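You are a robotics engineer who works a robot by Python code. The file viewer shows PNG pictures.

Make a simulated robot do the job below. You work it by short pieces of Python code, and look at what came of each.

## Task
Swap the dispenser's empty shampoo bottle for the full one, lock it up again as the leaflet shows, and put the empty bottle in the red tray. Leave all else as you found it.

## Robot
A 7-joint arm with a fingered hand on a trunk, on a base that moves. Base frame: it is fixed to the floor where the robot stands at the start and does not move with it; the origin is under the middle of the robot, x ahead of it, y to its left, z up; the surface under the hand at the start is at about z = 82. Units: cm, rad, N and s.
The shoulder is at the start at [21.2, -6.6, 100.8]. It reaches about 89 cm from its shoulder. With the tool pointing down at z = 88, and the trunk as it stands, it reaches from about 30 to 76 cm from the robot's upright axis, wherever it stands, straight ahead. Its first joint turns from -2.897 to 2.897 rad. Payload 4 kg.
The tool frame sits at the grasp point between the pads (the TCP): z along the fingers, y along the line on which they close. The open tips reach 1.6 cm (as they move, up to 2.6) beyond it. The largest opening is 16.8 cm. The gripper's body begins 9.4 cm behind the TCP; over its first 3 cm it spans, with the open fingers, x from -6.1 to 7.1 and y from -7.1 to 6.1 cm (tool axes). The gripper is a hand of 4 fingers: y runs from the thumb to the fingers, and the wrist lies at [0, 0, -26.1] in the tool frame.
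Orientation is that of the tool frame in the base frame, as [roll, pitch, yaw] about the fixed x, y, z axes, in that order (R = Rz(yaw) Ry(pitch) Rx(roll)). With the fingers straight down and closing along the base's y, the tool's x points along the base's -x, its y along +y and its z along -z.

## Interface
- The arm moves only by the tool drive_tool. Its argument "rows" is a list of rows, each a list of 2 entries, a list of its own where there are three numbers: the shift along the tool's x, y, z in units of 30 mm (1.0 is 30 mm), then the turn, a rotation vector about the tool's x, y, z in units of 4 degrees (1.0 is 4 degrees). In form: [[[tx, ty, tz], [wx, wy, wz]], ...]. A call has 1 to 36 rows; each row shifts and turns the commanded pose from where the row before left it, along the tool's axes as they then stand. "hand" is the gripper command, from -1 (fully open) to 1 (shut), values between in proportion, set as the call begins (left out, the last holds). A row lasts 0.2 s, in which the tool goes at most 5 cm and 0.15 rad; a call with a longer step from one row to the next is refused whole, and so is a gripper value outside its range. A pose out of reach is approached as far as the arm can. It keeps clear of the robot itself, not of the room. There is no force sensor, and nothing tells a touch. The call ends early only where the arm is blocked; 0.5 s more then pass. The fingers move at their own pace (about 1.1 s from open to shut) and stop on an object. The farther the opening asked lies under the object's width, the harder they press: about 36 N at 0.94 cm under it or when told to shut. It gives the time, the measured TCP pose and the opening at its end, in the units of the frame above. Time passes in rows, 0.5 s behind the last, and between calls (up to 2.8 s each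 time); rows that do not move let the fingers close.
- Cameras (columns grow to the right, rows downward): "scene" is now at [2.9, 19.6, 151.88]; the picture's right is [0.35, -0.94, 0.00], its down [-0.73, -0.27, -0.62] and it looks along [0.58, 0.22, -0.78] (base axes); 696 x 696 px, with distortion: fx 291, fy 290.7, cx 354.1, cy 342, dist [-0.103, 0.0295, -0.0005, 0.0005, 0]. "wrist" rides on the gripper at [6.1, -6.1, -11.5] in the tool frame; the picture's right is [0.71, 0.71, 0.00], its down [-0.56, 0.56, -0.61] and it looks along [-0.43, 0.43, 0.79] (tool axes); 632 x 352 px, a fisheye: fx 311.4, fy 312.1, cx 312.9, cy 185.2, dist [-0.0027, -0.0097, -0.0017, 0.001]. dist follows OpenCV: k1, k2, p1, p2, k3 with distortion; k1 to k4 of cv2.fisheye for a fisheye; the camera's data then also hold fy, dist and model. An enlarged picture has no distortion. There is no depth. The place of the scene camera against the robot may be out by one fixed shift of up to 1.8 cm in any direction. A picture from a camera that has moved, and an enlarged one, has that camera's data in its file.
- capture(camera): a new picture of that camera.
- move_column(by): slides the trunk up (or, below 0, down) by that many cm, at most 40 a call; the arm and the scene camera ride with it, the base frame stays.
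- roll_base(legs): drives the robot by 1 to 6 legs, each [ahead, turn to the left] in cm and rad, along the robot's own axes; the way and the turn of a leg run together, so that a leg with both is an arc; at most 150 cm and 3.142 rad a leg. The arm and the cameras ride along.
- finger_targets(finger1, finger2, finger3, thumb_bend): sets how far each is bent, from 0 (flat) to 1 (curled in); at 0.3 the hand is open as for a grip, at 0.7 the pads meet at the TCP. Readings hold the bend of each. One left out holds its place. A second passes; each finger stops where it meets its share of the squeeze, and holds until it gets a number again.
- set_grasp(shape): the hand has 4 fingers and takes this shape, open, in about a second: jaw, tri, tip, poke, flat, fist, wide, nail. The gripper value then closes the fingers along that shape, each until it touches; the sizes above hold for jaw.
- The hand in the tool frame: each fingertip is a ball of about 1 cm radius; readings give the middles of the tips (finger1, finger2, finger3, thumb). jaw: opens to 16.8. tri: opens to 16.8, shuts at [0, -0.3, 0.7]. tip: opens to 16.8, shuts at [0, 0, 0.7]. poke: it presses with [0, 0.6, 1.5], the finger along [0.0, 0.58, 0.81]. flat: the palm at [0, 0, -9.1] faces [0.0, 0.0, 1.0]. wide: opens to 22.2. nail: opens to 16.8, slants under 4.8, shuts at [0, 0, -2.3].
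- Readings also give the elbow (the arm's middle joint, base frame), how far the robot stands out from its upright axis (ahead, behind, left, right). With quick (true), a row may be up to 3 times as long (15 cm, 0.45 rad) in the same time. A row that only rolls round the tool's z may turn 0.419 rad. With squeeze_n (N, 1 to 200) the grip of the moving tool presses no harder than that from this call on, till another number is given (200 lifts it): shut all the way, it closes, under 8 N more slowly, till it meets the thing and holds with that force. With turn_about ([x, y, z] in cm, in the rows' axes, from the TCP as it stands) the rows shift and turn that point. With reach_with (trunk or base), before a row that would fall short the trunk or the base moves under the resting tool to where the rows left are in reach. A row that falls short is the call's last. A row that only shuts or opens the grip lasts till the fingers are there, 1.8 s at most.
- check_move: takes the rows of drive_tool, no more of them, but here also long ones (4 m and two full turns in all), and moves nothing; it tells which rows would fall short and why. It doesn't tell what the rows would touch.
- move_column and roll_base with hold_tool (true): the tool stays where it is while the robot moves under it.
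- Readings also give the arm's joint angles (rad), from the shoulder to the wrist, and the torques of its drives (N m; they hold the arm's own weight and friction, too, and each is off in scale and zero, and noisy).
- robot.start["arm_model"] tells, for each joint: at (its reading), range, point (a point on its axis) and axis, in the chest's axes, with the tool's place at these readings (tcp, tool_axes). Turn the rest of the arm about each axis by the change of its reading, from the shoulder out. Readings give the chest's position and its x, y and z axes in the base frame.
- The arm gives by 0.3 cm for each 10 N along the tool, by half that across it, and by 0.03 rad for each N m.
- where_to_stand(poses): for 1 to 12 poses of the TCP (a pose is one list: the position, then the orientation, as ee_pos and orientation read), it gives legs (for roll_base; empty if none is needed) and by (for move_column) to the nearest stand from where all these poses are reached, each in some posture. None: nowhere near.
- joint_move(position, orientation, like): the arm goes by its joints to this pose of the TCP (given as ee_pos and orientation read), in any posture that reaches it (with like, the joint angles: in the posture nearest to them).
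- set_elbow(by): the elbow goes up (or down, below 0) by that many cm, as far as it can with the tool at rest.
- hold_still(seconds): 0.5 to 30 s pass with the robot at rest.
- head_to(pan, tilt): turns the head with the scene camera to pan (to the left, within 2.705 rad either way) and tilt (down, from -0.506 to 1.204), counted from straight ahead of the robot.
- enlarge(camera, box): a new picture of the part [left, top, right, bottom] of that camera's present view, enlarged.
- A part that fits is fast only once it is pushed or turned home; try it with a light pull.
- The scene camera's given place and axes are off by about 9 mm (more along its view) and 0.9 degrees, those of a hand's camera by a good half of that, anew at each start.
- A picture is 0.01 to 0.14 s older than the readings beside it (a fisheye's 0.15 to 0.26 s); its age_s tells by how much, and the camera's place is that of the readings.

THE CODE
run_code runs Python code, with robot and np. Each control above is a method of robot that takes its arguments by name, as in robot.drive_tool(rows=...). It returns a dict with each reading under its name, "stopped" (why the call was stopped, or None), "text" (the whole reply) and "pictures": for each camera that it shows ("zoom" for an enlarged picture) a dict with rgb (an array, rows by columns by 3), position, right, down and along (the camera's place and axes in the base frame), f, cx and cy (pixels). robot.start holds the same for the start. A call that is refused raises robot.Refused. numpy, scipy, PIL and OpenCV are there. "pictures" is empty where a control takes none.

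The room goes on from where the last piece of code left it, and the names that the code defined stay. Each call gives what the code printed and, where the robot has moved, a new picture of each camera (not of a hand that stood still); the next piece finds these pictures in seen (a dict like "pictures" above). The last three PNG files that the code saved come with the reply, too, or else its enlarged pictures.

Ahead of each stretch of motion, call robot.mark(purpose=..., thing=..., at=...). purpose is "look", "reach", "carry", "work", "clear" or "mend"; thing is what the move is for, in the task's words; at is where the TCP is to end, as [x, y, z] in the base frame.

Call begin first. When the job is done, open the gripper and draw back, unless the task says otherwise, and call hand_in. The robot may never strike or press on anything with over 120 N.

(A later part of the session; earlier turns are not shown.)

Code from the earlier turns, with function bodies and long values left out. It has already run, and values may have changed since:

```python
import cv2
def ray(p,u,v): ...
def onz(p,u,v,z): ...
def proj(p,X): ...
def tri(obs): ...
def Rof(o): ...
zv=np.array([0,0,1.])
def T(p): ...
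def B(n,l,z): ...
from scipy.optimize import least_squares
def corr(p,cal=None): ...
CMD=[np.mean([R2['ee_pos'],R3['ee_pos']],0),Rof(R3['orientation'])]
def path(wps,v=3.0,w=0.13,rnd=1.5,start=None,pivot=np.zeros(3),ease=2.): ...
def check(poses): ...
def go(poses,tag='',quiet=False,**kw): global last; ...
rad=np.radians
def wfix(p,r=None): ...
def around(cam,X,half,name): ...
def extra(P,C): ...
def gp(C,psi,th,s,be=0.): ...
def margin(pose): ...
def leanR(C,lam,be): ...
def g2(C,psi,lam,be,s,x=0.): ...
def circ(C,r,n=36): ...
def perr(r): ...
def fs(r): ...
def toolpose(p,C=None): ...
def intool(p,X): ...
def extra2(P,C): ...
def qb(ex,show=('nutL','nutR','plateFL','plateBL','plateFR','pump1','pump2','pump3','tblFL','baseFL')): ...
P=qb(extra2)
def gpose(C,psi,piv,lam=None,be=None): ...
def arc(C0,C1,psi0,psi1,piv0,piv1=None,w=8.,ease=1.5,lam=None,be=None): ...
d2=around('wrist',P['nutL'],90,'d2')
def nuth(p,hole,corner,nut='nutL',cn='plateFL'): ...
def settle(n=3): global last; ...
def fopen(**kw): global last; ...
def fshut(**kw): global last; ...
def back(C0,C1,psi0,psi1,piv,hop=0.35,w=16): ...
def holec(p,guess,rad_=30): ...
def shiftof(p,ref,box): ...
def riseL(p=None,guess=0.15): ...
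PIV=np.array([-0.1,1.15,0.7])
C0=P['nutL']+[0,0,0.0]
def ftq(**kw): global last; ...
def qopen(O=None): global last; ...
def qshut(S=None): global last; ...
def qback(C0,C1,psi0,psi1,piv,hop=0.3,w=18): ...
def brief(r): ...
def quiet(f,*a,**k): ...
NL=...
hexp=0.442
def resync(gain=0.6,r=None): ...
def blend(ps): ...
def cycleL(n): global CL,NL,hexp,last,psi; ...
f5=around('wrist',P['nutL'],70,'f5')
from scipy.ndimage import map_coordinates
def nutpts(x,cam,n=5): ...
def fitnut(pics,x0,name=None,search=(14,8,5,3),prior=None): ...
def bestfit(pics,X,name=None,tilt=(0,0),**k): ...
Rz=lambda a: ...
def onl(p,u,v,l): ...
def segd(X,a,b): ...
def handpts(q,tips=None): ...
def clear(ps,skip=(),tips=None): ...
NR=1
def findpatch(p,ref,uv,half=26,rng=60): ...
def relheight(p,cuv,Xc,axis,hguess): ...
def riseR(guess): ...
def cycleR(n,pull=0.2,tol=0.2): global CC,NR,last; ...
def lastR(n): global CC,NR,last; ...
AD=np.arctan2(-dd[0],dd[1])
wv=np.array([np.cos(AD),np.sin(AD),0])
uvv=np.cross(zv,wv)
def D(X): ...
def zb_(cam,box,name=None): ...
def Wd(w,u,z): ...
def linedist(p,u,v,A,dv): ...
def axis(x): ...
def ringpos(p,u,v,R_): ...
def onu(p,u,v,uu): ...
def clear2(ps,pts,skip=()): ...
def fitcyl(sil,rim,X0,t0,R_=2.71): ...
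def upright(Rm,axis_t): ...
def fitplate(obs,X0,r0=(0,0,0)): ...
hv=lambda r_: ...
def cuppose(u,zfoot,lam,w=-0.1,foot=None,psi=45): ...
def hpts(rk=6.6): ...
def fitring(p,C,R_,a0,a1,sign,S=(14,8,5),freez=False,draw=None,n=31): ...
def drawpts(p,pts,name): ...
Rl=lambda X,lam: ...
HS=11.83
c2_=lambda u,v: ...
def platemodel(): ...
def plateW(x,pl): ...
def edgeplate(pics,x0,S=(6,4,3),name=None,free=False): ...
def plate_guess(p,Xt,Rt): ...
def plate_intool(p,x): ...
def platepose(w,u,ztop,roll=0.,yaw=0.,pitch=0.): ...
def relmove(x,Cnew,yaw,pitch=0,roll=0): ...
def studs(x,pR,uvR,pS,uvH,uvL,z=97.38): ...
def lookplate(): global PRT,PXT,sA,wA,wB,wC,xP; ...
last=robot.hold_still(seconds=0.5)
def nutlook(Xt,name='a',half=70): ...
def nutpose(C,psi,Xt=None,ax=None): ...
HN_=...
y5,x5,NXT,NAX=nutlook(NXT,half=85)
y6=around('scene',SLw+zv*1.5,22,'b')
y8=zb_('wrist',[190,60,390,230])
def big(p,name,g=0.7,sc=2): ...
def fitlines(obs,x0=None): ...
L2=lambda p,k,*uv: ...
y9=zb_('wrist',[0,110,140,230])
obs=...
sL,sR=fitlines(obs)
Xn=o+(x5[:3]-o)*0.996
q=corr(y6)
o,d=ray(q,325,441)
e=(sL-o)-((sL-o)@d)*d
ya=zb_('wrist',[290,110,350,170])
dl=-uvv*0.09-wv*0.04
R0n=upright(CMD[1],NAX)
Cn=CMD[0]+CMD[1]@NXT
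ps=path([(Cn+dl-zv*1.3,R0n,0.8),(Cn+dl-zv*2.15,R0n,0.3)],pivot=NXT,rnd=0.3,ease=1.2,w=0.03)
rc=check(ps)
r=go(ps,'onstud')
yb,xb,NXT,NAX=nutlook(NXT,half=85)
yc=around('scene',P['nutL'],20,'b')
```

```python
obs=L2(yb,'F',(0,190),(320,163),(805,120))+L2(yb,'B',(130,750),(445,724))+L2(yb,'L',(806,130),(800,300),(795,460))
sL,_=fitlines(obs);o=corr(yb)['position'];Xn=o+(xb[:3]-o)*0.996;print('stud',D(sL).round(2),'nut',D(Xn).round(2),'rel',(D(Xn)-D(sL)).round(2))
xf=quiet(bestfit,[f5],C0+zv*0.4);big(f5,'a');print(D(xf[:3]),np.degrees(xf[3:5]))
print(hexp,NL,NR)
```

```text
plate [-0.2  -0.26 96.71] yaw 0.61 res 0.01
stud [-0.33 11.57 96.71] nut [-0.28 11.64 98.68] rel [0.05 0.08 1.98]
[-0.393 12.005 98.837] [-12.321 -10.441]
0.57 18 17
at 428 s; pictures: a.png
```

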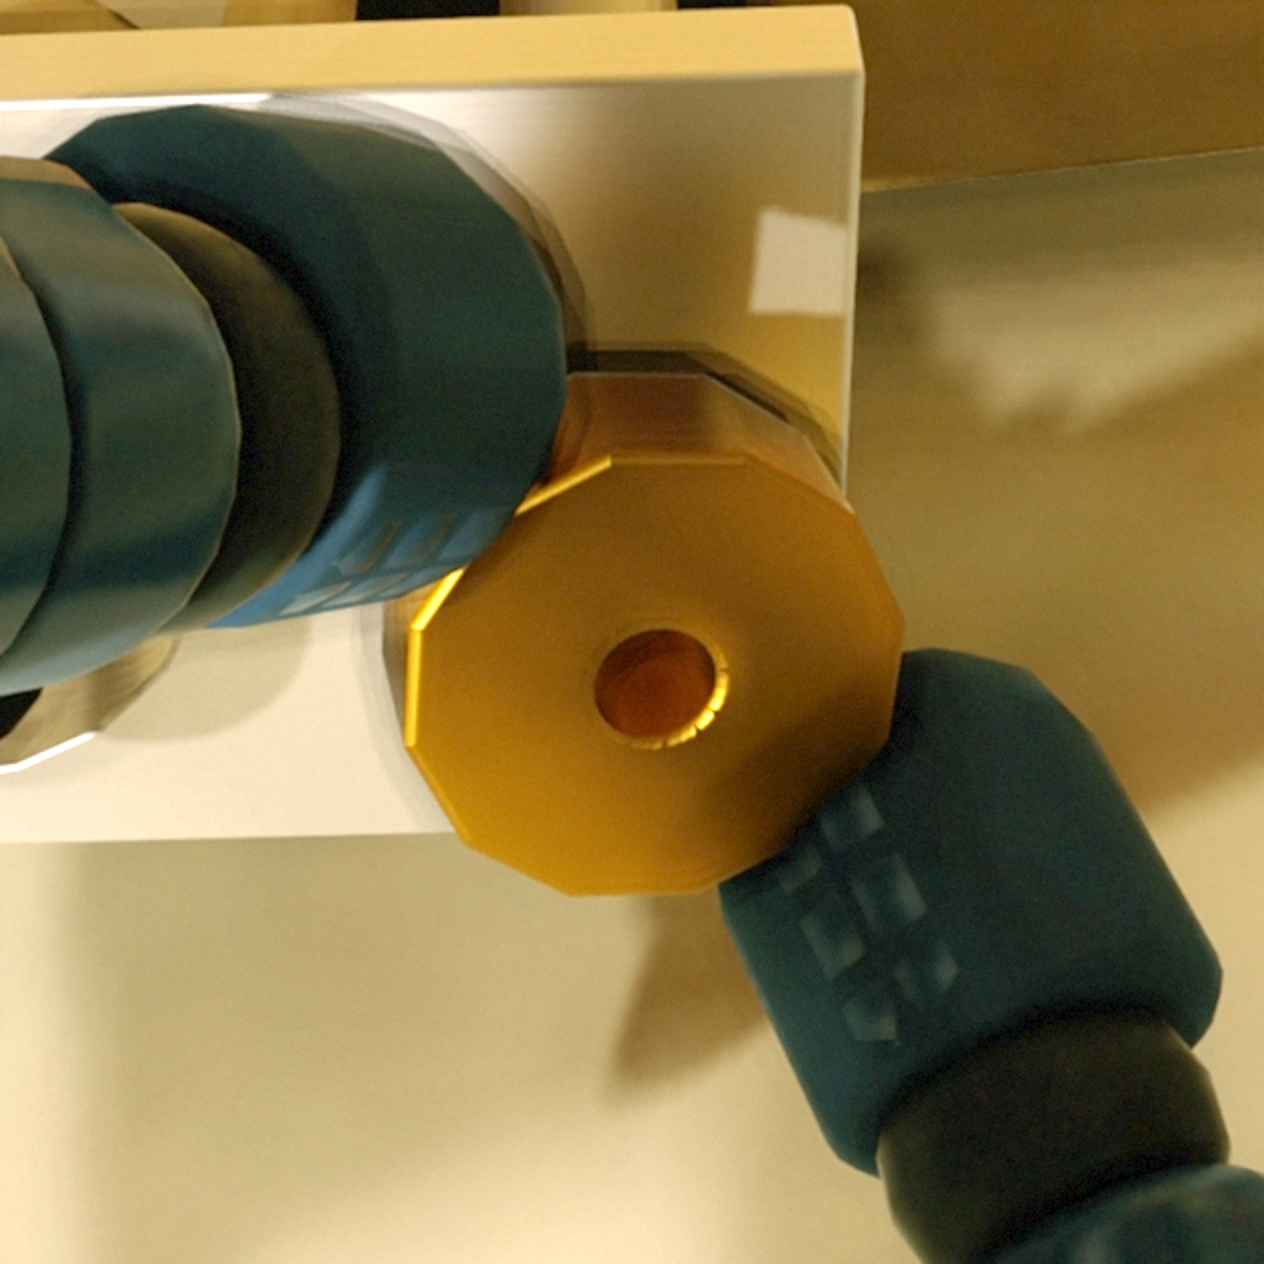

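```python
def rigid(C0_,C1_,R0_,piv,deg,w=8.,ease=1.5):
    N=int(np.ceil(abs(deg)/w+ease));k=20
    t=np.linspace(0,N,N*k+1);vel=np.minimum(1,np.minimum(t,N-t)/min(ease,N/2));u=np.concatenate([[0],np.cumsum((vel[1:]+vel[:-1])/2)]);u/=u[-1]
    return [(C0_+(C1_-C0_)*min(1,(i+1)/3)-Rz(deg*a)@R0_@piv,Rz(deg*a)@R0_) for i,a in enumerate(u[k::k])]
Cn=CMD[0]+CMD[1]@NXT;print(T(Cn))
for deg in (-90,-80,-70):
    ps=rigid(Cn,Cn-zv*0.2,CMD[1],NXT,deg,w=7.5);print(deg,round(margin(ps[-1]),2));clear2(ps,HN_,skip=('post1',));rc=check(ps)
```

```text
[86.008 21.336 98.447]
-90 0.43
{'leaf': (4.7, 0), 'leafL': (4.7, 0), 'p1': (0.5, 4), 'p2': (1.3, 4), 'p3': (8.6, 4), 'post2': (13.8, 4), 'b1': (1.8, 4), 'b3': (8.4, 4), 'leafback': (4.7, 0), 'cond': (12.0, 0), 'condp': (11.9, 4), 'b2': (2.5, 4), 'wall': 1.4}
14 would fall short: row 12, 13 (row 12: joint 4 at its end (1 is at the shoulder); short by 0.3 cm and 0.105 rad; no clear posture reaches the last pose from here; it does with the base 10.0 cm ahead and 0.0 to the left; it does with the tool turned by [0.262, 0.017, 0.017] rad about the base axes; with reach_with the robot looks for a place from which the rows are in reach)
fingertips at the last pose, as now bent (base frame): [[85.4, 42.8, 97.8], [82.5, 34.8, 98.4], [74.7, 31.2, 98.6], [79.6, 37.5, 98.3]]
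-80 1.39
{'leaf': (4.7, 0), 'leafL': (4.7, 0), 'p1': (0.5, 4), 'p2': (1.4, 4), 'p3': (8.6, 4), 'post2': (13.8, 4), 'b1': (1.8, 4), 'b3': (8.4, 4), 'leafback': (4.7, 0), 'cond': (12.0, 0), 'condp': (11.9, 4), 'b2': (2.5, 4), 'wall': 2.5}
13 every row is in reach
fingertips at the last pose, as now bent (base frame): [[84.2, 43.6, 97.8], [82.7, 35.1, 98.4], [75.6, 30.3, 98.6], [79.4, 37.3, 98.3]]
-70 2.29
{'leaf': (4.7, 0), 'leafL': (4.7, 0), 'p1': (0.5, 4), 'p2': (1.3, 4), 'p3': (8.6, 4), 'post2': (13.8, 4), 'b1': (1.8, 4), 'b3': (8.4, 4), 'leafback': (4.7, 0), 'cond': (12.0, 0), 'condp': (11.9, 4), 'b2': (2.5, 4), 'wall': 2.6}
11 every row is in reach
fingertips at the last pose, as now bent (base frame): [[82.8, 44.0, 97.8], [82.8, 35.5, 98.4], [76.7, 29.5, 98.6], [79.2, 37.0, 98.3]]
at 428 s; pictures: scene, wrist
```

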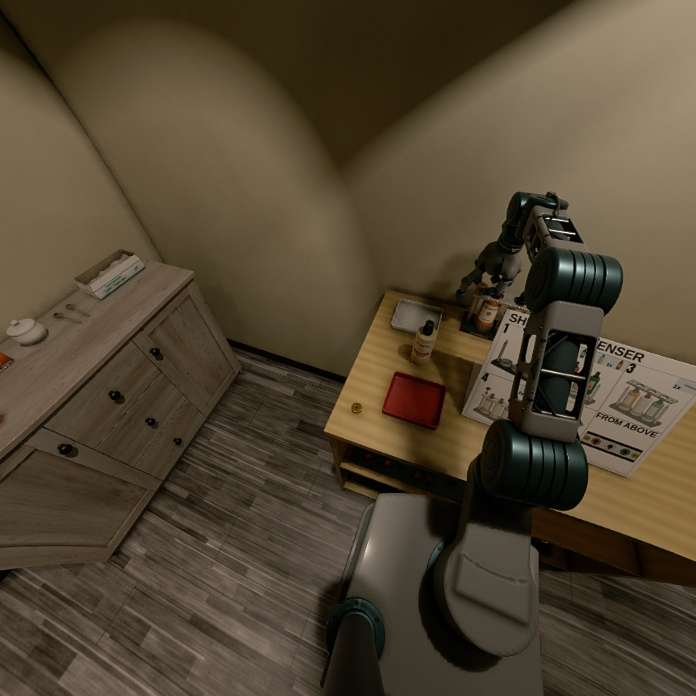

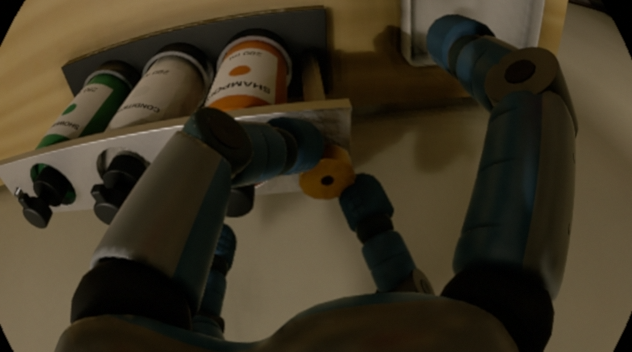

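```python
robot.mark(purpose='work',thing='left nut of the dispenser',at=[round(float(v),1) for v in ps[-1][0]])
r=go(ps,'start');print([l for l in r['text'].split('\n') if 'reach' in l])
yd,xd,Xt_,ax_=nutlook(NXT,half=85);ye=around('scene',P['nutL'],20,'b');print(riseL(ye,guess=0.4))
```

```text
start t 432.9 stop None T [85.07 22.39 98.96] err [0.13 0.11 0.13] rot [-0.4 -0.2  0. ] q [-0.302, 0.271, 1.3, 0.01, -0.735, 1.778, 1.316] tq [-0.29, 0.49, -11.92, -3.82, 0.07, 1.61, 0.13] tips [[8.02, -0.05, 0.64], [0.02, 3.14, 1.08], [-7.87, -0.01, 0.66], [0.02, -0.77, 0.59]] chest z 110.9
[]
nut top [85.88 21.32 98.58] tilt(about n,l) deg [0.2 1.2] phase 13.5 n [62] med res 0.53 off []
in tool [-0.43  1.21  0.59] axis [-0.046  0.182 -0.982]
b [462, 266, 502, 306] predicted at [346.5 351.3] f 4126.3
Traceback (most recent call last):
  File "code149", line 3, in <module>
    yd,xd,Xt_,ax_=nutlook(NXT,half=85);ye=around('scene',P['nutL'],20,'b');print(riseL(ye,guess=0.4))
                                                                                 ~~~~~^^^^^^^^^^^^^^
  File "code42", line 18, in riseL
    s,mx=shiftof(p,f4,(205,490,330,580));h=holec(p,np.array([361,359])+s+UPL*(guess-0.15))-s
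         ~~~~~~~^^^^^^^^^^^^^^^^^^^^^^^^
  File "code42", line 14, in shiftof
    return np.array([x-40+f(*m[y,x-1:x+2]),y-40+f(*m[y-1:y+2,x])]),mx
                          ~^^^^^^^^^^^^^^^
TypeError: shiftof.<locals>.<lambda>() missing 3 required positional arguments: 'a', 'b', and 'c'
at 433 s; pictures: scene, wrist, a.png, c.png, b.png
```

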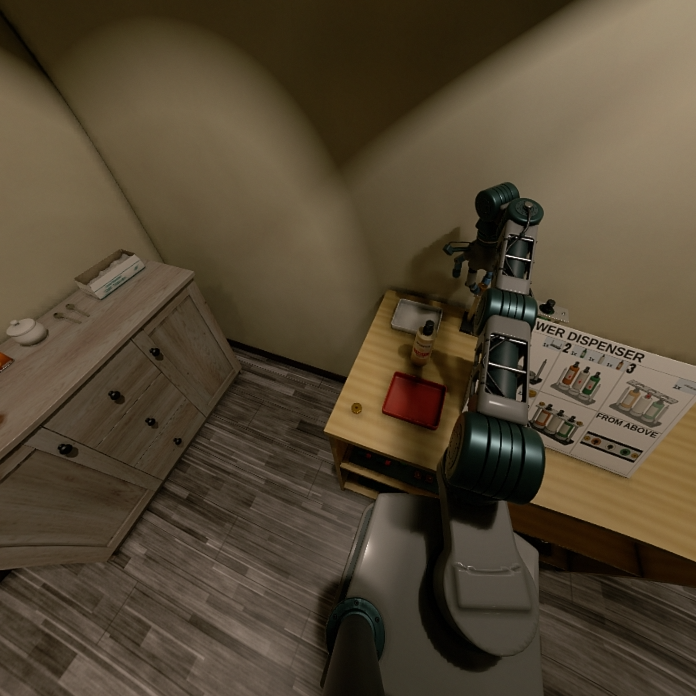

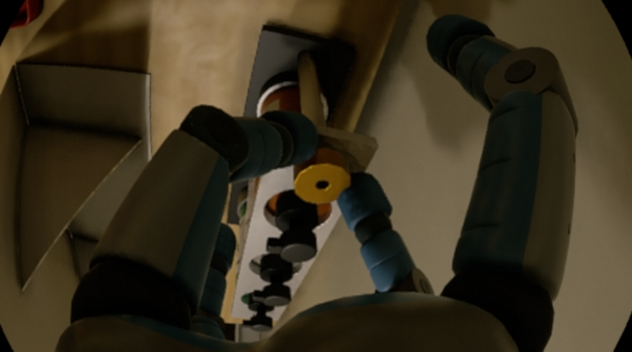

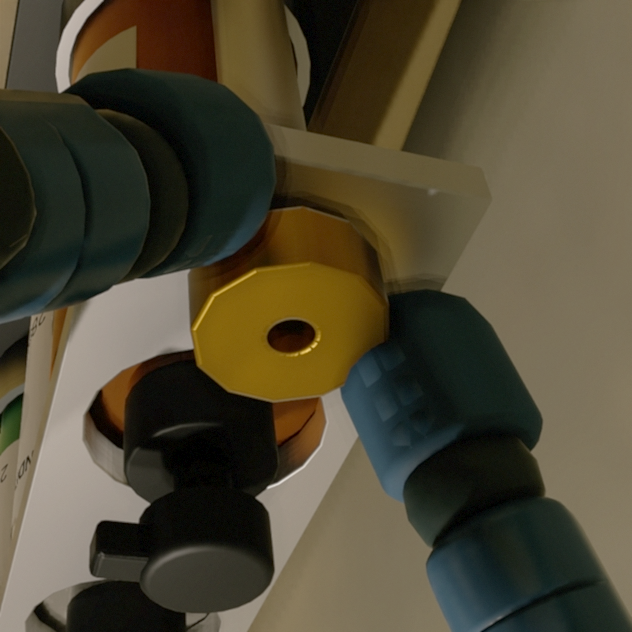

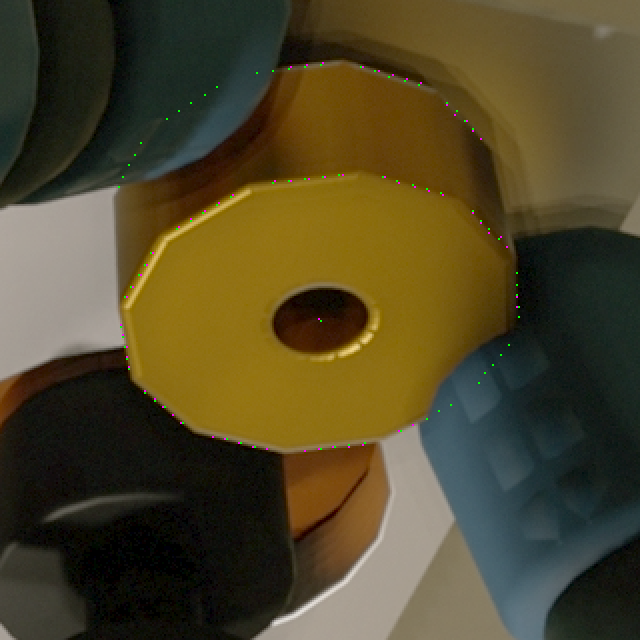

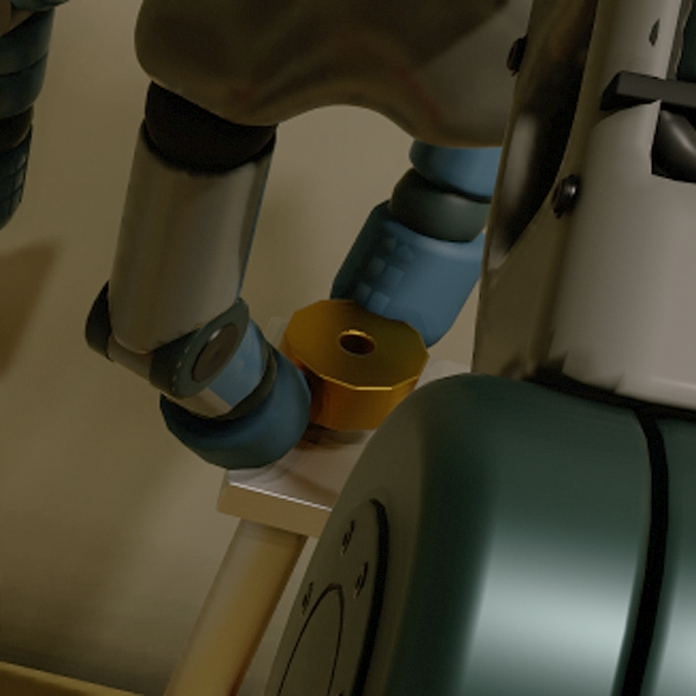

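```python
LAM=4.5;BE=1.0
qopen();print(brief(last))
X=np.array(last['ee_pos'])+Rof(last['orientation'])@Xt_
p=quiet(around,'wrist',X,85,'a');x=bestfit([p],X)
resync(0.7)
CLs=B(86.05,21.33,98.38)
g=gpose(CLs,42,PIV);m=gpose(CLs+zv*0.2,-5,PIV,5.5,3.0)
ps=path([(m[0]+m[1]@PIV,m[1]),(CLs,g[1])],pivot=np.array(PIV),w=0.14,rnd=0)
clear2(ps,HN_[:-1],skip=('post1',));rc=check(ps);print([round(float(margin(q)),1) for q in ps])
```

```text
t 434.1 err [-0.13  0.1   0.03] rot [-0.3  0.1 -0.1] A [4.7  0.66] B [-2.18  0.71] tq [0.33, 0.34, -13.23, -5.09, 0.28, 0.04, 0.0] q45 [0.021, -0.733] ch 110.9
nut top [85.85 21.29 98.59] tilt(about n,l) deg [-0.3  1.5] phase 13.7 n [85] med res 0.38 off []
{'leaf': (5.9, 10), 'leafL': (5.9, 10), 'p1': (0.6, 5), 'p2': (1.3, 5), 'p3': (8.5, 5), 'post2': (13.8, 5), 'b1': (2.0, 5), 'b3': (8.4, 5), 'leafback': (5.9, 10), 'cond': (12.1, 10), 'condp': (12.2, 10), 'b2': (2.6, 5), 'wall': 2.2}
11 every row is in reach
fingertips at the last pose, as now bent (base frame): [[74.4, 40.6, 97.9], [83.4, 38.7, 98.6], [86.0, 29.9, 98.8], [78.7, 33.6, 98.2]]
[2.4, 2.5, 2.6, 2.6, 2.6, 2.6, 2.5, 2.4, 2.3, 2.2, 2.1]
at 434 s; pictures: scene, wrist, a.png
```

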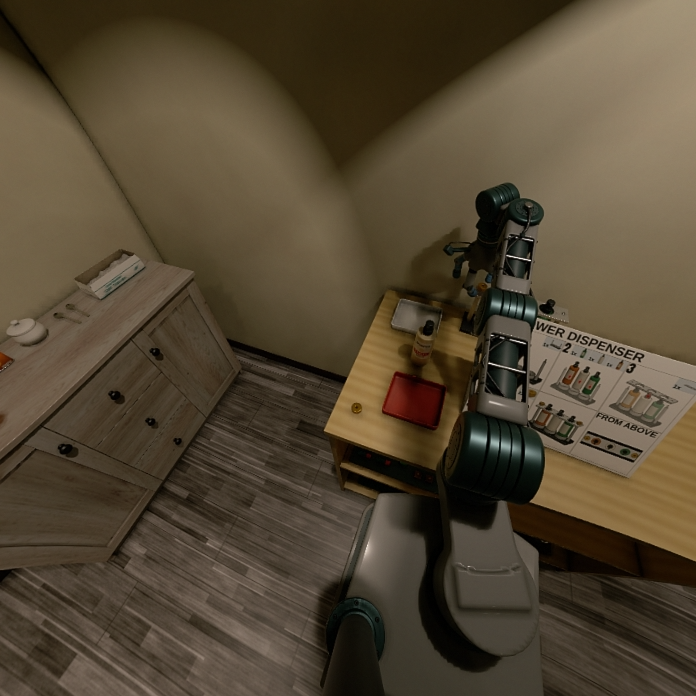

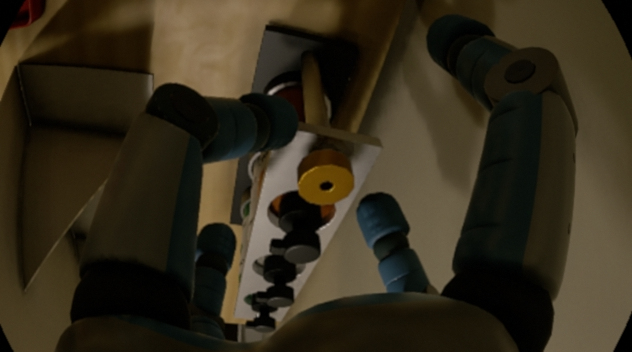

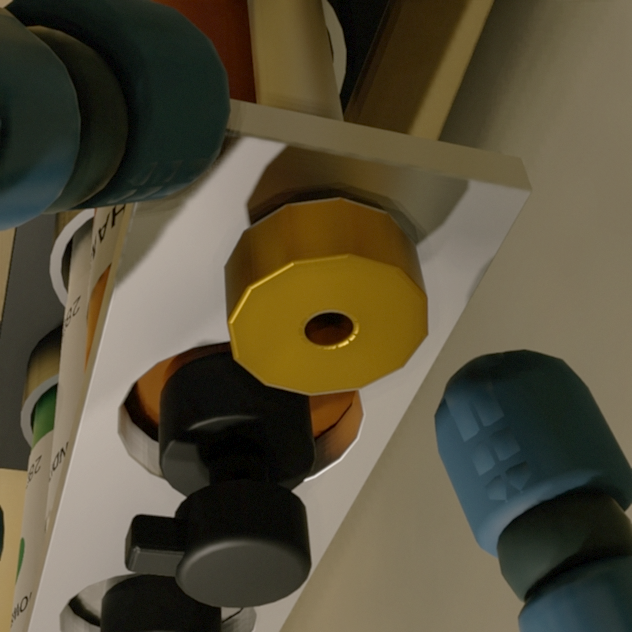

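```python
CLs=B(85.96,21.33,98.42)
g=gpose(CLs,42,PIV);m=gpose(CLs+zv*0.2,-5,PIV,5.5,3.0)
ps=path([(m[0]+m[1]@PIV,m[1]),(CLs,g[1])],pivot=np.array(PIV),w=0.14,rnd=0)
robot.mark(purpose='work',thing='left nut of the dispenser',at=[round(float(v),1) for v in g[0]])
r=go(ps,'back');print([l for l in r['text'].split('\n') if 'reach' in l])
def nutW(C,name='a',verbose=True):
    p=quiet(around,'wrist',C,85,name);x=quiet(bestfit,[p],C)
    out=dict(T=T(x[:3]).round(2),tool=intool(p,x[:3]).round(2),tilt=np.degrees(T([x[3],x[4],0]))[:2].round(1),ph=round(float(np.degrees(x[5])%30),1))
    if verbose: print(out)
    return p,x,out
p,x,o_=nutW(B(85.87,21.3,98.6));print(quiet(riseL,guess=0.4))
```

```text
back t 436.9 stop None T [85.1  20.58 99.16] err [ 0.16 -0.14  0.11] rot [ 0.4 -0.2 -0.4] q [-0.072, 0.08, 1.108, 0.379, -0.836, 1.573, 0.18] tq [0.52, -0.19, -12.96, -5.16, 0.16, -0.1, -0.04] tips [[8.02, -0.05, 0.64], [0.05, 4.7, 0.66], [-7.87, -0.01, 0.66], [-0.01, -2.18, 0.71]] chest z 110.9
[]
{'T': array([85.81, 21.19, 98.58]), 'tool': array([0.06, 0.95, 0.61]), 'tilt': array([-0.5,  1. ]), 'ph': 13.7}
(np.float64(0.337), 0.01, 0.94)
at 437 s; pictures: scene, wrist, a.png, nut.png
```

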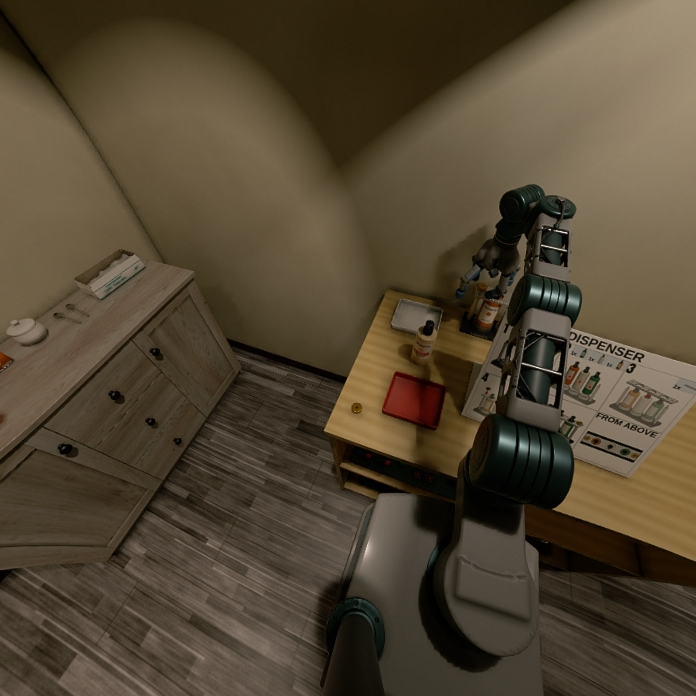

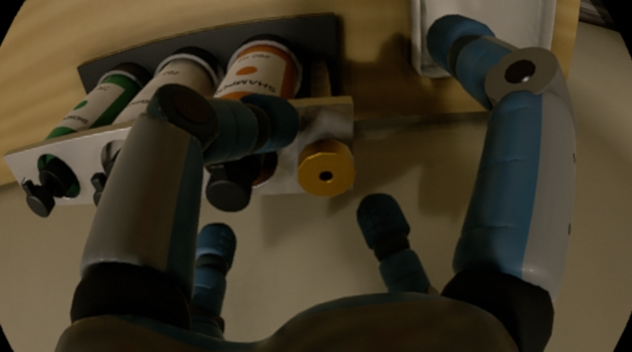

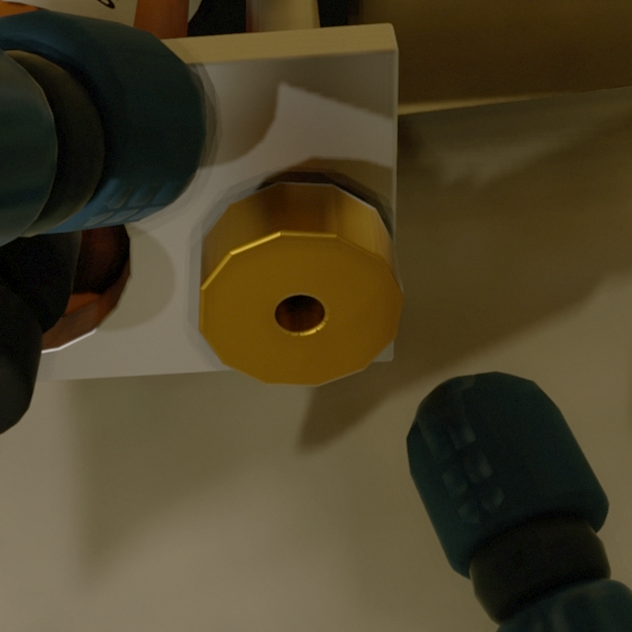

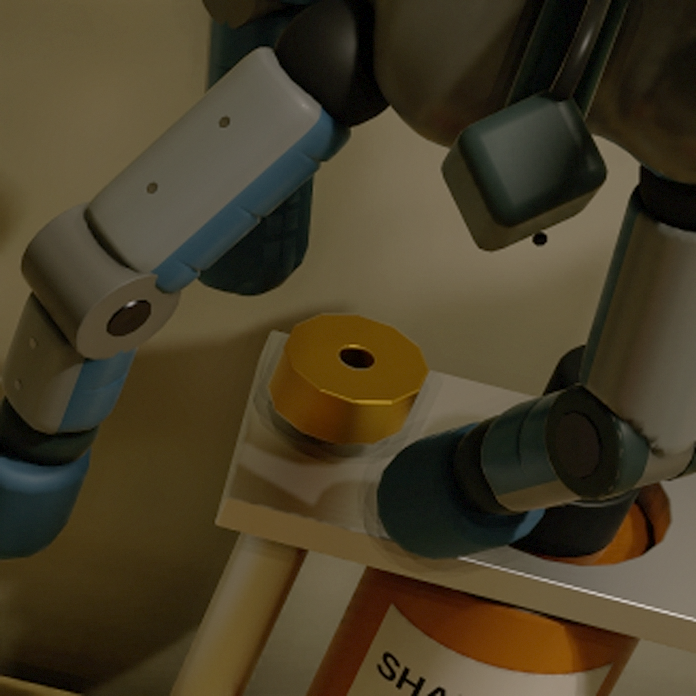

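```python
CLs=B(85.96,21.33,98.42);KL=1
def strokeL(zc,turn=90,press=0.12):
    global CLs,KL,last
    C1=B(85.92,21.30,zc)
    robot.mark(purpose='work',thing='left nut of the dispenser',at=[round(float(v),1) for v in gpose(C1,42-turn,PIV)[0]])
    resync(0.4);qshut()
    r=go(arc(CLs,C1-zv*press,42,42-turn,PIV,w=12,ease=2),'turn',quiet=True,quick=True);KL+=1
    print(KL,brief(r),r['stopped'],[l for l in r['text'].split('\n') if 'reach' in l])
    a=nutW(B(85.87,21.3,zc+0.15),'b',False)[2];print('   held',a)
    return C1-zv*press,a
def backL(Cf,zc,psi=-48):
    global CLs
    qopen();resync();CLs=B(85.92,21.30,zc);qback(Cf,CLs,psi,42,PIV,hop=0.2)
    a=nutW(B(85.87,21.3,zc+0.15),'a',False)[2];m=quiet(riseL,guess=0.3);print('   free',a,'RISE',m,perr(last)[0]);return m,a
for k in range(2):
    Cf,a=strokeL(98.42);m,b=backL(Cf,98.40)
    if abs(m[1])>0.1 or np.abs(b['tilt']).max()>5: break
```

```text
2 t 440.5 err [-0.1  -0.04 -0.01] rot [-0.1 -0.1  0.1] A [3.12 0.97] B [-0.75  0.46] tq [0.81, -0.3, -13.13, -6.41, 0.45, -1.32, -0.08] q45 [0.367, -0.661] ch 110.43 None []
   held {'T': array([85.98, 21.37, 98.73]), 'tool': array([0.19, 1.17, 0.33]), 'tilt': array([ 2.3, -1.7]), 'ph': 22.1}
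   free {'T': array([85.82, 21.34, 98.59]), 'tool': array([0.  , 1.16, 0.53]), 'tilt': array([-0. ,  0.7]), 'ph': 24.0} RISE (np.float64(0.346), 0.01, 0.95) [ 0.05 -0.11  0.06]
3 t 447.1 err [-0.06  0.06  0.16] rot [-0.2 -0.1 -0.4] A [3.21 1.02] B [-0.85  0.5 ] tq [-0.46, -0.86, -12.81, -5.07, -0.07, -0.47, 0.02] q45 [0.363, -0.649] ch 110.43 None []
   held {'T': array([85.96, 21.31, 98.61]), 'tool': array([-0.03,  1.19,  0.51]), 'tilt': array([ 1.1, -2.9]), 'ph': 24.2}
   free {'T': array([85.85, 21.29, 98.57]), 'tool': array([-0.05,  1.16,  0.63]), 'tilt': array([0.2, 0.6]), 'ph': 26.8} RISE (np.float64(0.33), -0.09, 0.95) [-0.04 -0.    0.12]
at 450 s; pictures: scene, wrist, b.png, a.png, nut.png
```

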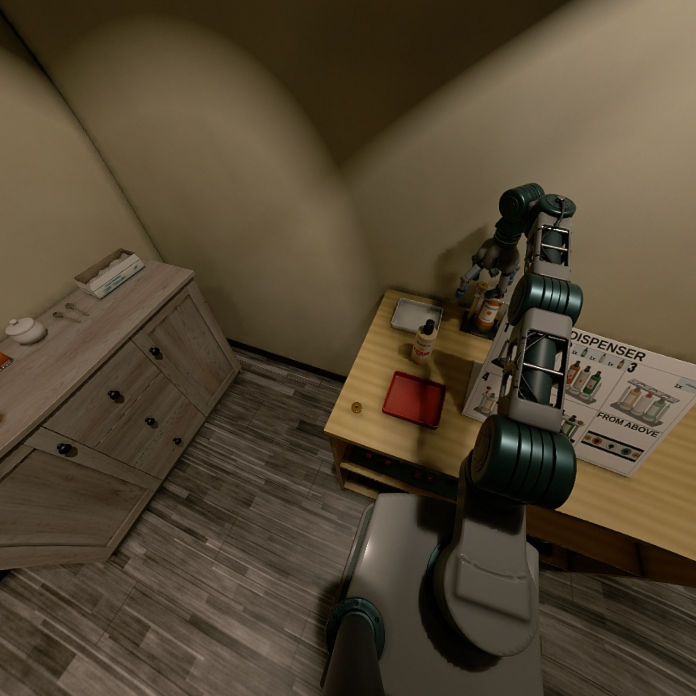

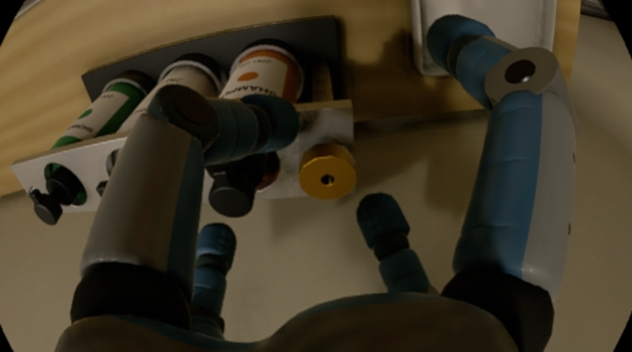

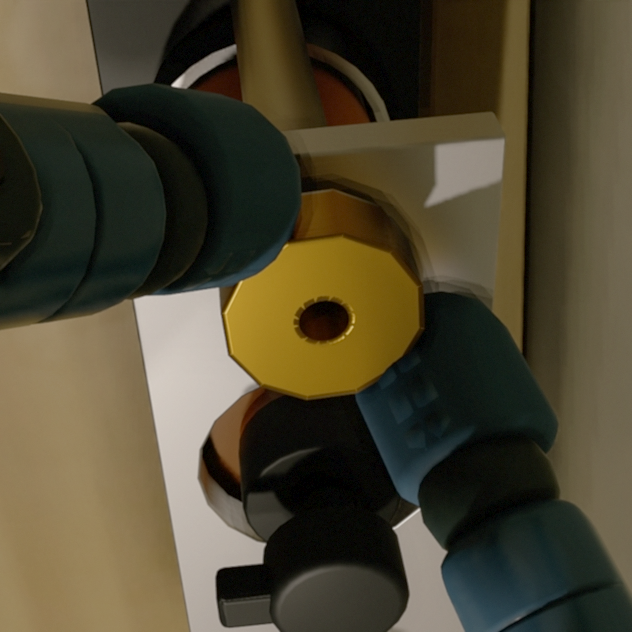

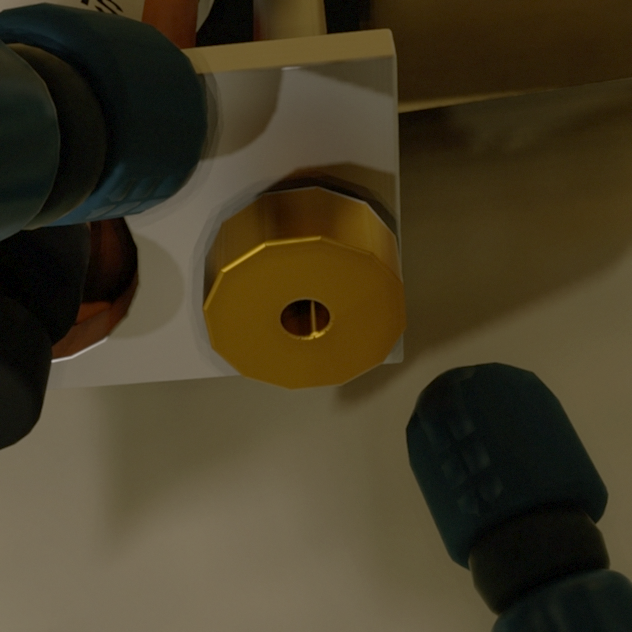

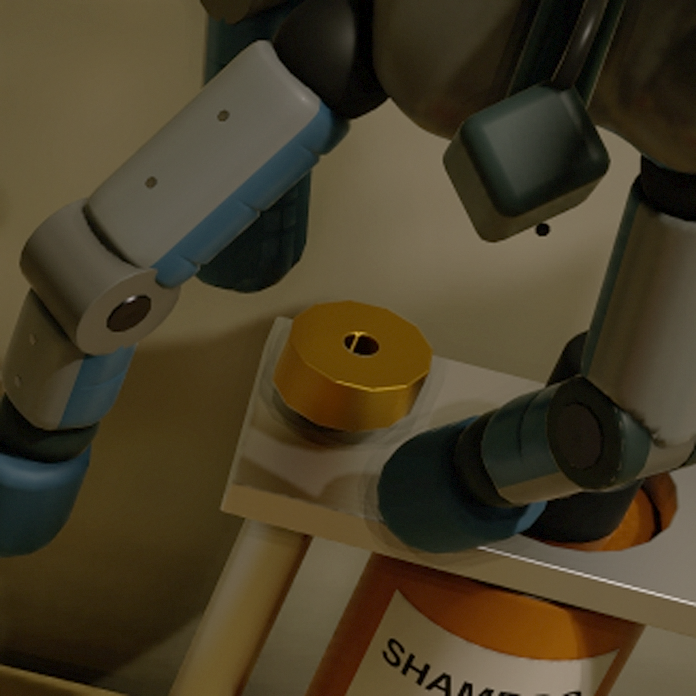

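```python
def plate_local(p,x0,side,S=(7,4,3),name=None):
    "level plate from its top edges near one end; x0=(centre base xyz,yaw)"
    q=corr(p);im=cv2.GaussianBlur((p['rgb']/255.)**0.6,(0,0),1.0);H,W=im.shape[:2];x=np.array(x0,float)
    us=side*np.linspace(6.5,13.1,24);M=[([-2.8,u],[0,1]) for u in us]+[([2.8,u],[0,1]) for u in us]+[([w,side*13.35],[1,0]) for w in np.linspace(-2.6,2.6,20)]
    Mp=np.array([a[0] for a in M]);Mt=np.array([a[1] for a in M],float)
    def Wp(x,Q): a=AD+x[3];return x[:3]+Q[:,:1]*[np.cos(a),np.sin(a),0]+Q[:,1:]*[-np.sin(a),np.cos(a),0]
    for s_ in S:
        uv=proj(q,Wp(x,Mp));tv=proj(q,Wp(x,Mp+0.01*Mt))-uv;tv/=np.linalg.norm(tv,axis=1)[:,None];nr=tv[:,::-1]*[1,-1];s=np.arange(-s_-1,s_+1.01,0.25);keep=[];tg=[]
        for i in range(len(M)):
            if not(10<uv[i,0]<W-10 and 10<uv[i,1]<H-10): continue
            c=0
            for k in (-3,0,3):
                g=uv[i]+k*tv[i]+s[:,None]*nr[i];c=c+np.stack([map_coordinates(im[...,j],[g[:,1],g[:,0]],order=1) for j in range(3)],1)/3
            sat=(c[:,0]-c[:,2])/(c[:,0]+1e-3)
            if (c[:,2]>c[:,0]).any() or sat.max()>0.6 or c.mean(1).min()<0.2: continue
            d=np.abs(sat[8:]-sat[:-8])*0.6+0.3*np.linalg.norm(c[8:]-c[:-8],axis=1);j=np.argmax(d)
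            if d[j]>0.012 and 0<j<len(d)-1: keep.append(i);tg.append(uv[i]+s[j+4]*nr[i])
        tg=np.array(tg);so=least_squares(lambda y:np.sum((proj(q,Wp(y,Mp[keep]))-tg)*nr[keep],1),x,loss='cauchy',f_scale=0.7);x=so.x
    if name: drawpts(p,tg,name)
    k=np.array(keep);return Wp(x,np.array([[0,side*HS]]))[0],x,((k<24).sum(),((k>=24)&(k<48)).sum(),(k>=48).sum(),round(float(np.median(np.abs(so.fun))),2))
def nutrel(p,Cg,side=1,h=1.9,name=None):
    xn=quiet(bestfit,[p],Cg);a=AD+rad(0.6);best=None
    for dh in (0,-0.15,0.15):
        c0=xn[:3]-zv*(h+dh)-side*HS*np.array([-np.sin(a),np.cos(a),0]);res=plate_local(p,[*c0,rad(0.6)],side)
        sc=sum(res[2][:3])-20*res[2][3]
        if best is None or sc>best[0]: best=(sc,res)
    hole,x,info=plate_local(p,best[1][1],side,S=(3,),name=name)
    o=corr(p)['position'];Xn=o+(xn[:3]-o)*0.996;d=(Xn-o);t=((hole-o)[:2]@d[:2])/(d[:2]@d[:2])
    return dict(rel=(D(Xn)-D(hole)).round(2),hax=round(float((o+t*d-hole)[2]),3),tilt=np.degrees(T([xn[3],xn[4],0]))[:2].round(1),ph=round(float(np.degrees(xn[5])%30),1),info=info,tool=intool(p,xn[:3]).round(2))
pw=quiet(around,'wrist',B(85.87,21.3,98.55),85,'a')
print('d2 (2 strokes off tight)',nutrel(d2,B(85.8,21.2,98.35),h=1.62))
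print('first contact',nutrel(yb,xb[:3],h=1.98));print('after 1',nutrel(p,B(85.81,21.19,98.58),name='b'));print('after 3',nutrel(pw,B(85.85,21.29,98.57),name='a'))
```

```text
Traceback (most recent call last):
  File "code153", line 31, in <module>
    print('d2 (2 strokes off tight)',nutrel(d2,B(85.8,21.2,98.35),h=1.62))
                                     ~~~~~~^^^^^^^^^^^^^^^^^^^^^^^^^^^^^^
  File "code153", line 24, in nutrel
    c0=xn[:3]-zv*(h+dh)-side*HS*np.array([-np.sin(a),np.cos(a),0]);res=plate_local(p,[*c0,rad(0.6)],side)
                                                                       ~~~~~~~~~~~^^^^^^^^^^^^^^^^^^^^^^^
  File "code153", line 18, in plate_local
    tg=np.array(tg);so=least_squares(lambda y:np.sum((proj(q,Wp(y,Mp[keep]))-tg)*nr[keep],1),x,loss='cauchy',f_scale=0.7);x=so.x
                       ~~~~~~~~~~~~~^^^^^^^^^^^^^^^^^^^^^^^^^^^^^^^^^^^^^^^^^^^^^^^^^^^^^^^^^^^^^^^^^^^^^^^^^^^^^^^^^^^^^
  File "code153", line 18, in <lambda>
    tg=np.array(tg);so=least_squares(lambda y:np.sum((proj(q,Wp(y,Mp[keep]))-tg)*nr[keep],1),x,loss='cauchy',f_scale=0.7);x=so.x
                                                      ~~~~~~~~~~~~~~~~~~~~~~^~~
ValueError: operands could not be broadcast together with shapes (0,2) (0,)
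at 450 s; pictures: a.png
```

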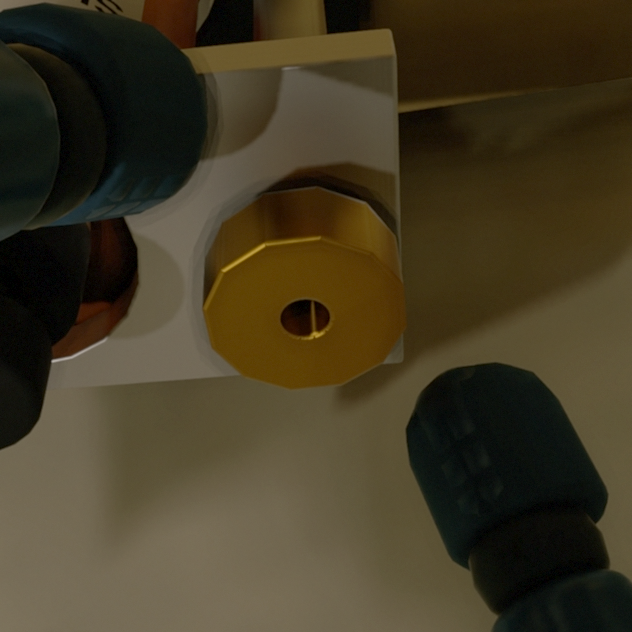

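```python
big(p,'a');big(pw,'b')
```

```text
at 450 s; pictures: a.png, b.png
```

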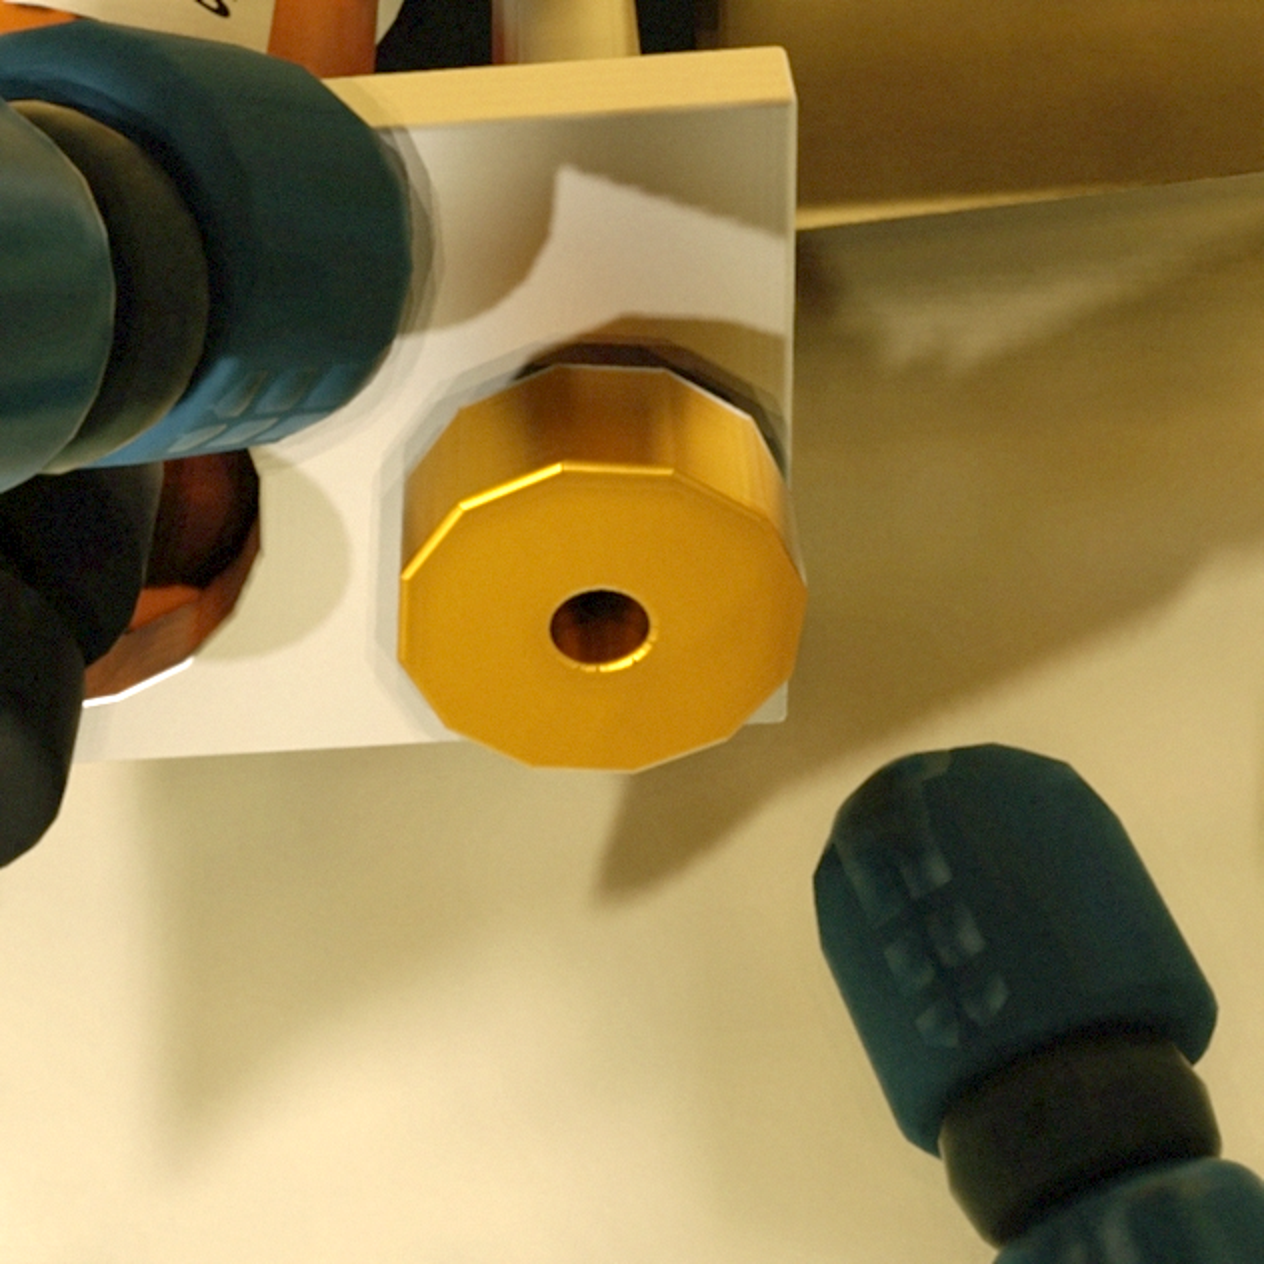

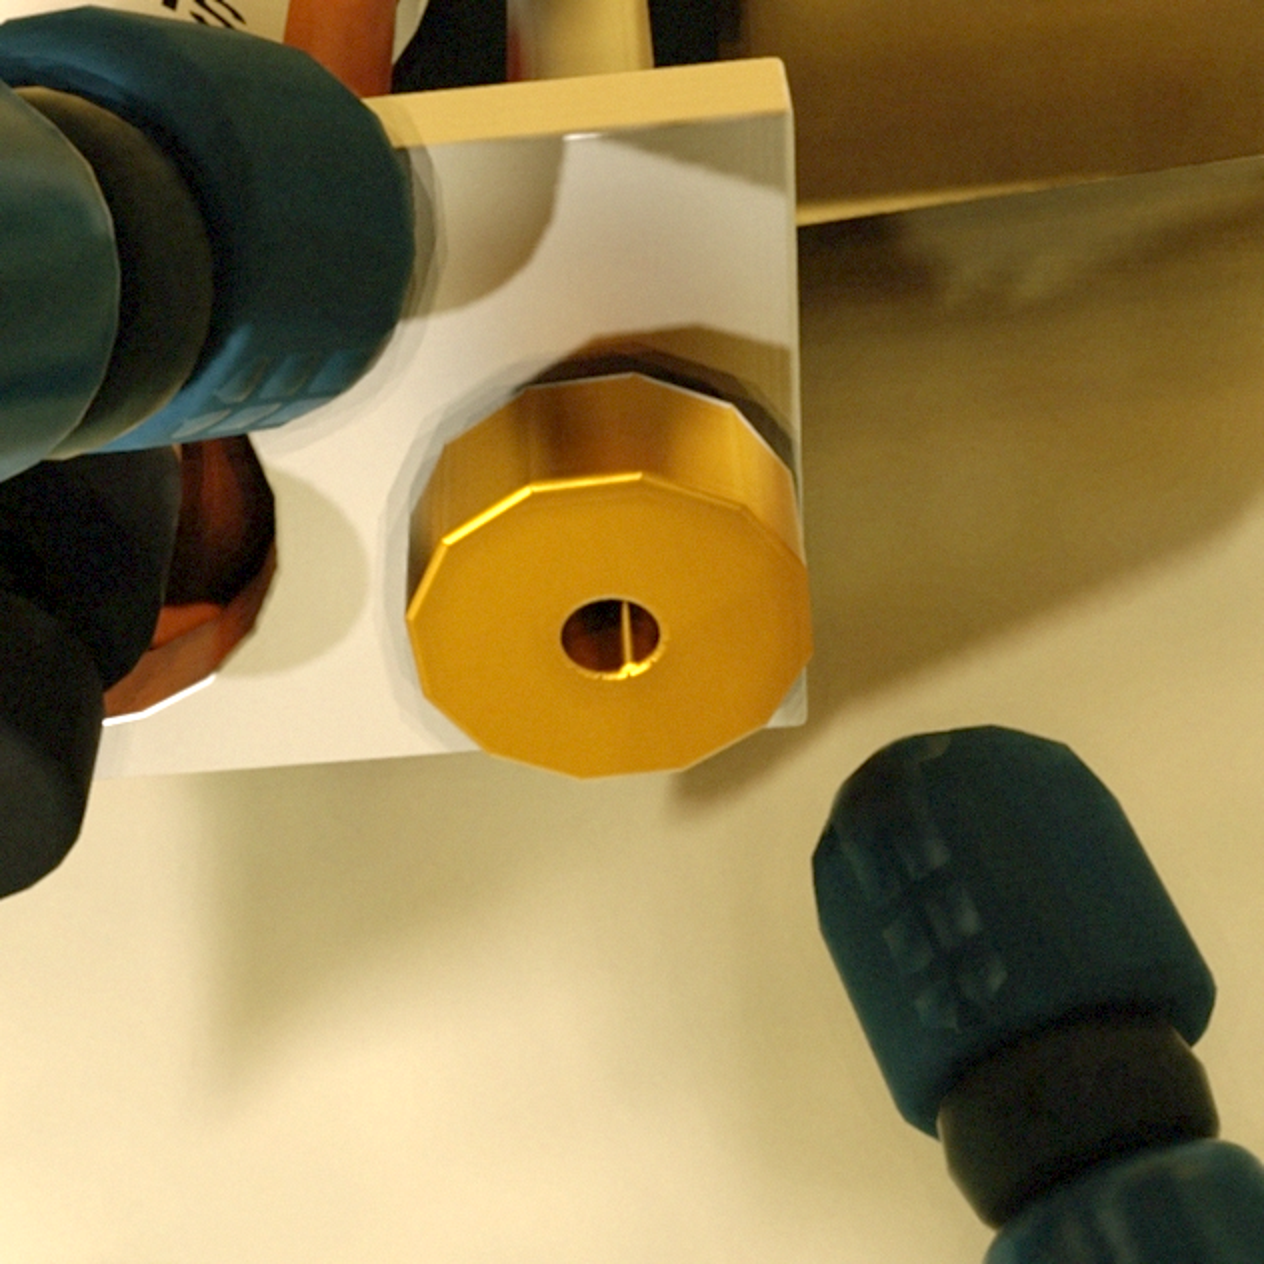

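```python
def relman(p,F,Bk,L,Cg,key='L'):
    s=quiet(fitlines,L2(p,'F',*F)+L2(p,'B',*Bk)+L2(p,key,*L));hole=s[0] if key=='L' else s[1]
    xn=quiet(bestfit,[p],Cg);o=corr(p)['position'];Xn=o+(xn[:3]-o)*0.996;d=Xn-o;t=((hole-o)[:2]@d[:2])/(d[:2]@d[:2])
    print('hole',D(hole).round(2),'rel',(D(Xn)-D(hole)).round(3),'h on axis',round(float((o+t*d-hole)[2]),3),'ph',round(float(np.degrees(xn[5])%30),1))
relman(p,[(400,127),(600,114),(795,102)],[(100,760),(445,741),(786,720)],[(797,110),(793,300),(786,715)],B(85.81,21.19,98.58))
relman(pw,[(400,148),(580,134),(791,111)],[(110,777),(480,751),(805,723)],[(793,120),(799,300),(806,718)],B(85.85,21.29,98.57))
relman(yb,[(0,190),(320,163),(805,120)],[(130,750),(445,724)],[(806,130),(800,300),(795,460)],xb[:3])
```

```text
hole [-0.32 11.58 96.74] rel [0.012 0.038 1.889] h on axis 1.903 ph 13.6
hole [-0.32 11.68 96.81] rel [0.049 0.037 1.806] h on axis 1.863 ph 26.8
hole [-0.33 11.57 96.71] rel [0.053 0.077 1.977] h on axis 2.034 ph 9.3
at 450 s; pictures: none, as the robot has not moved
```

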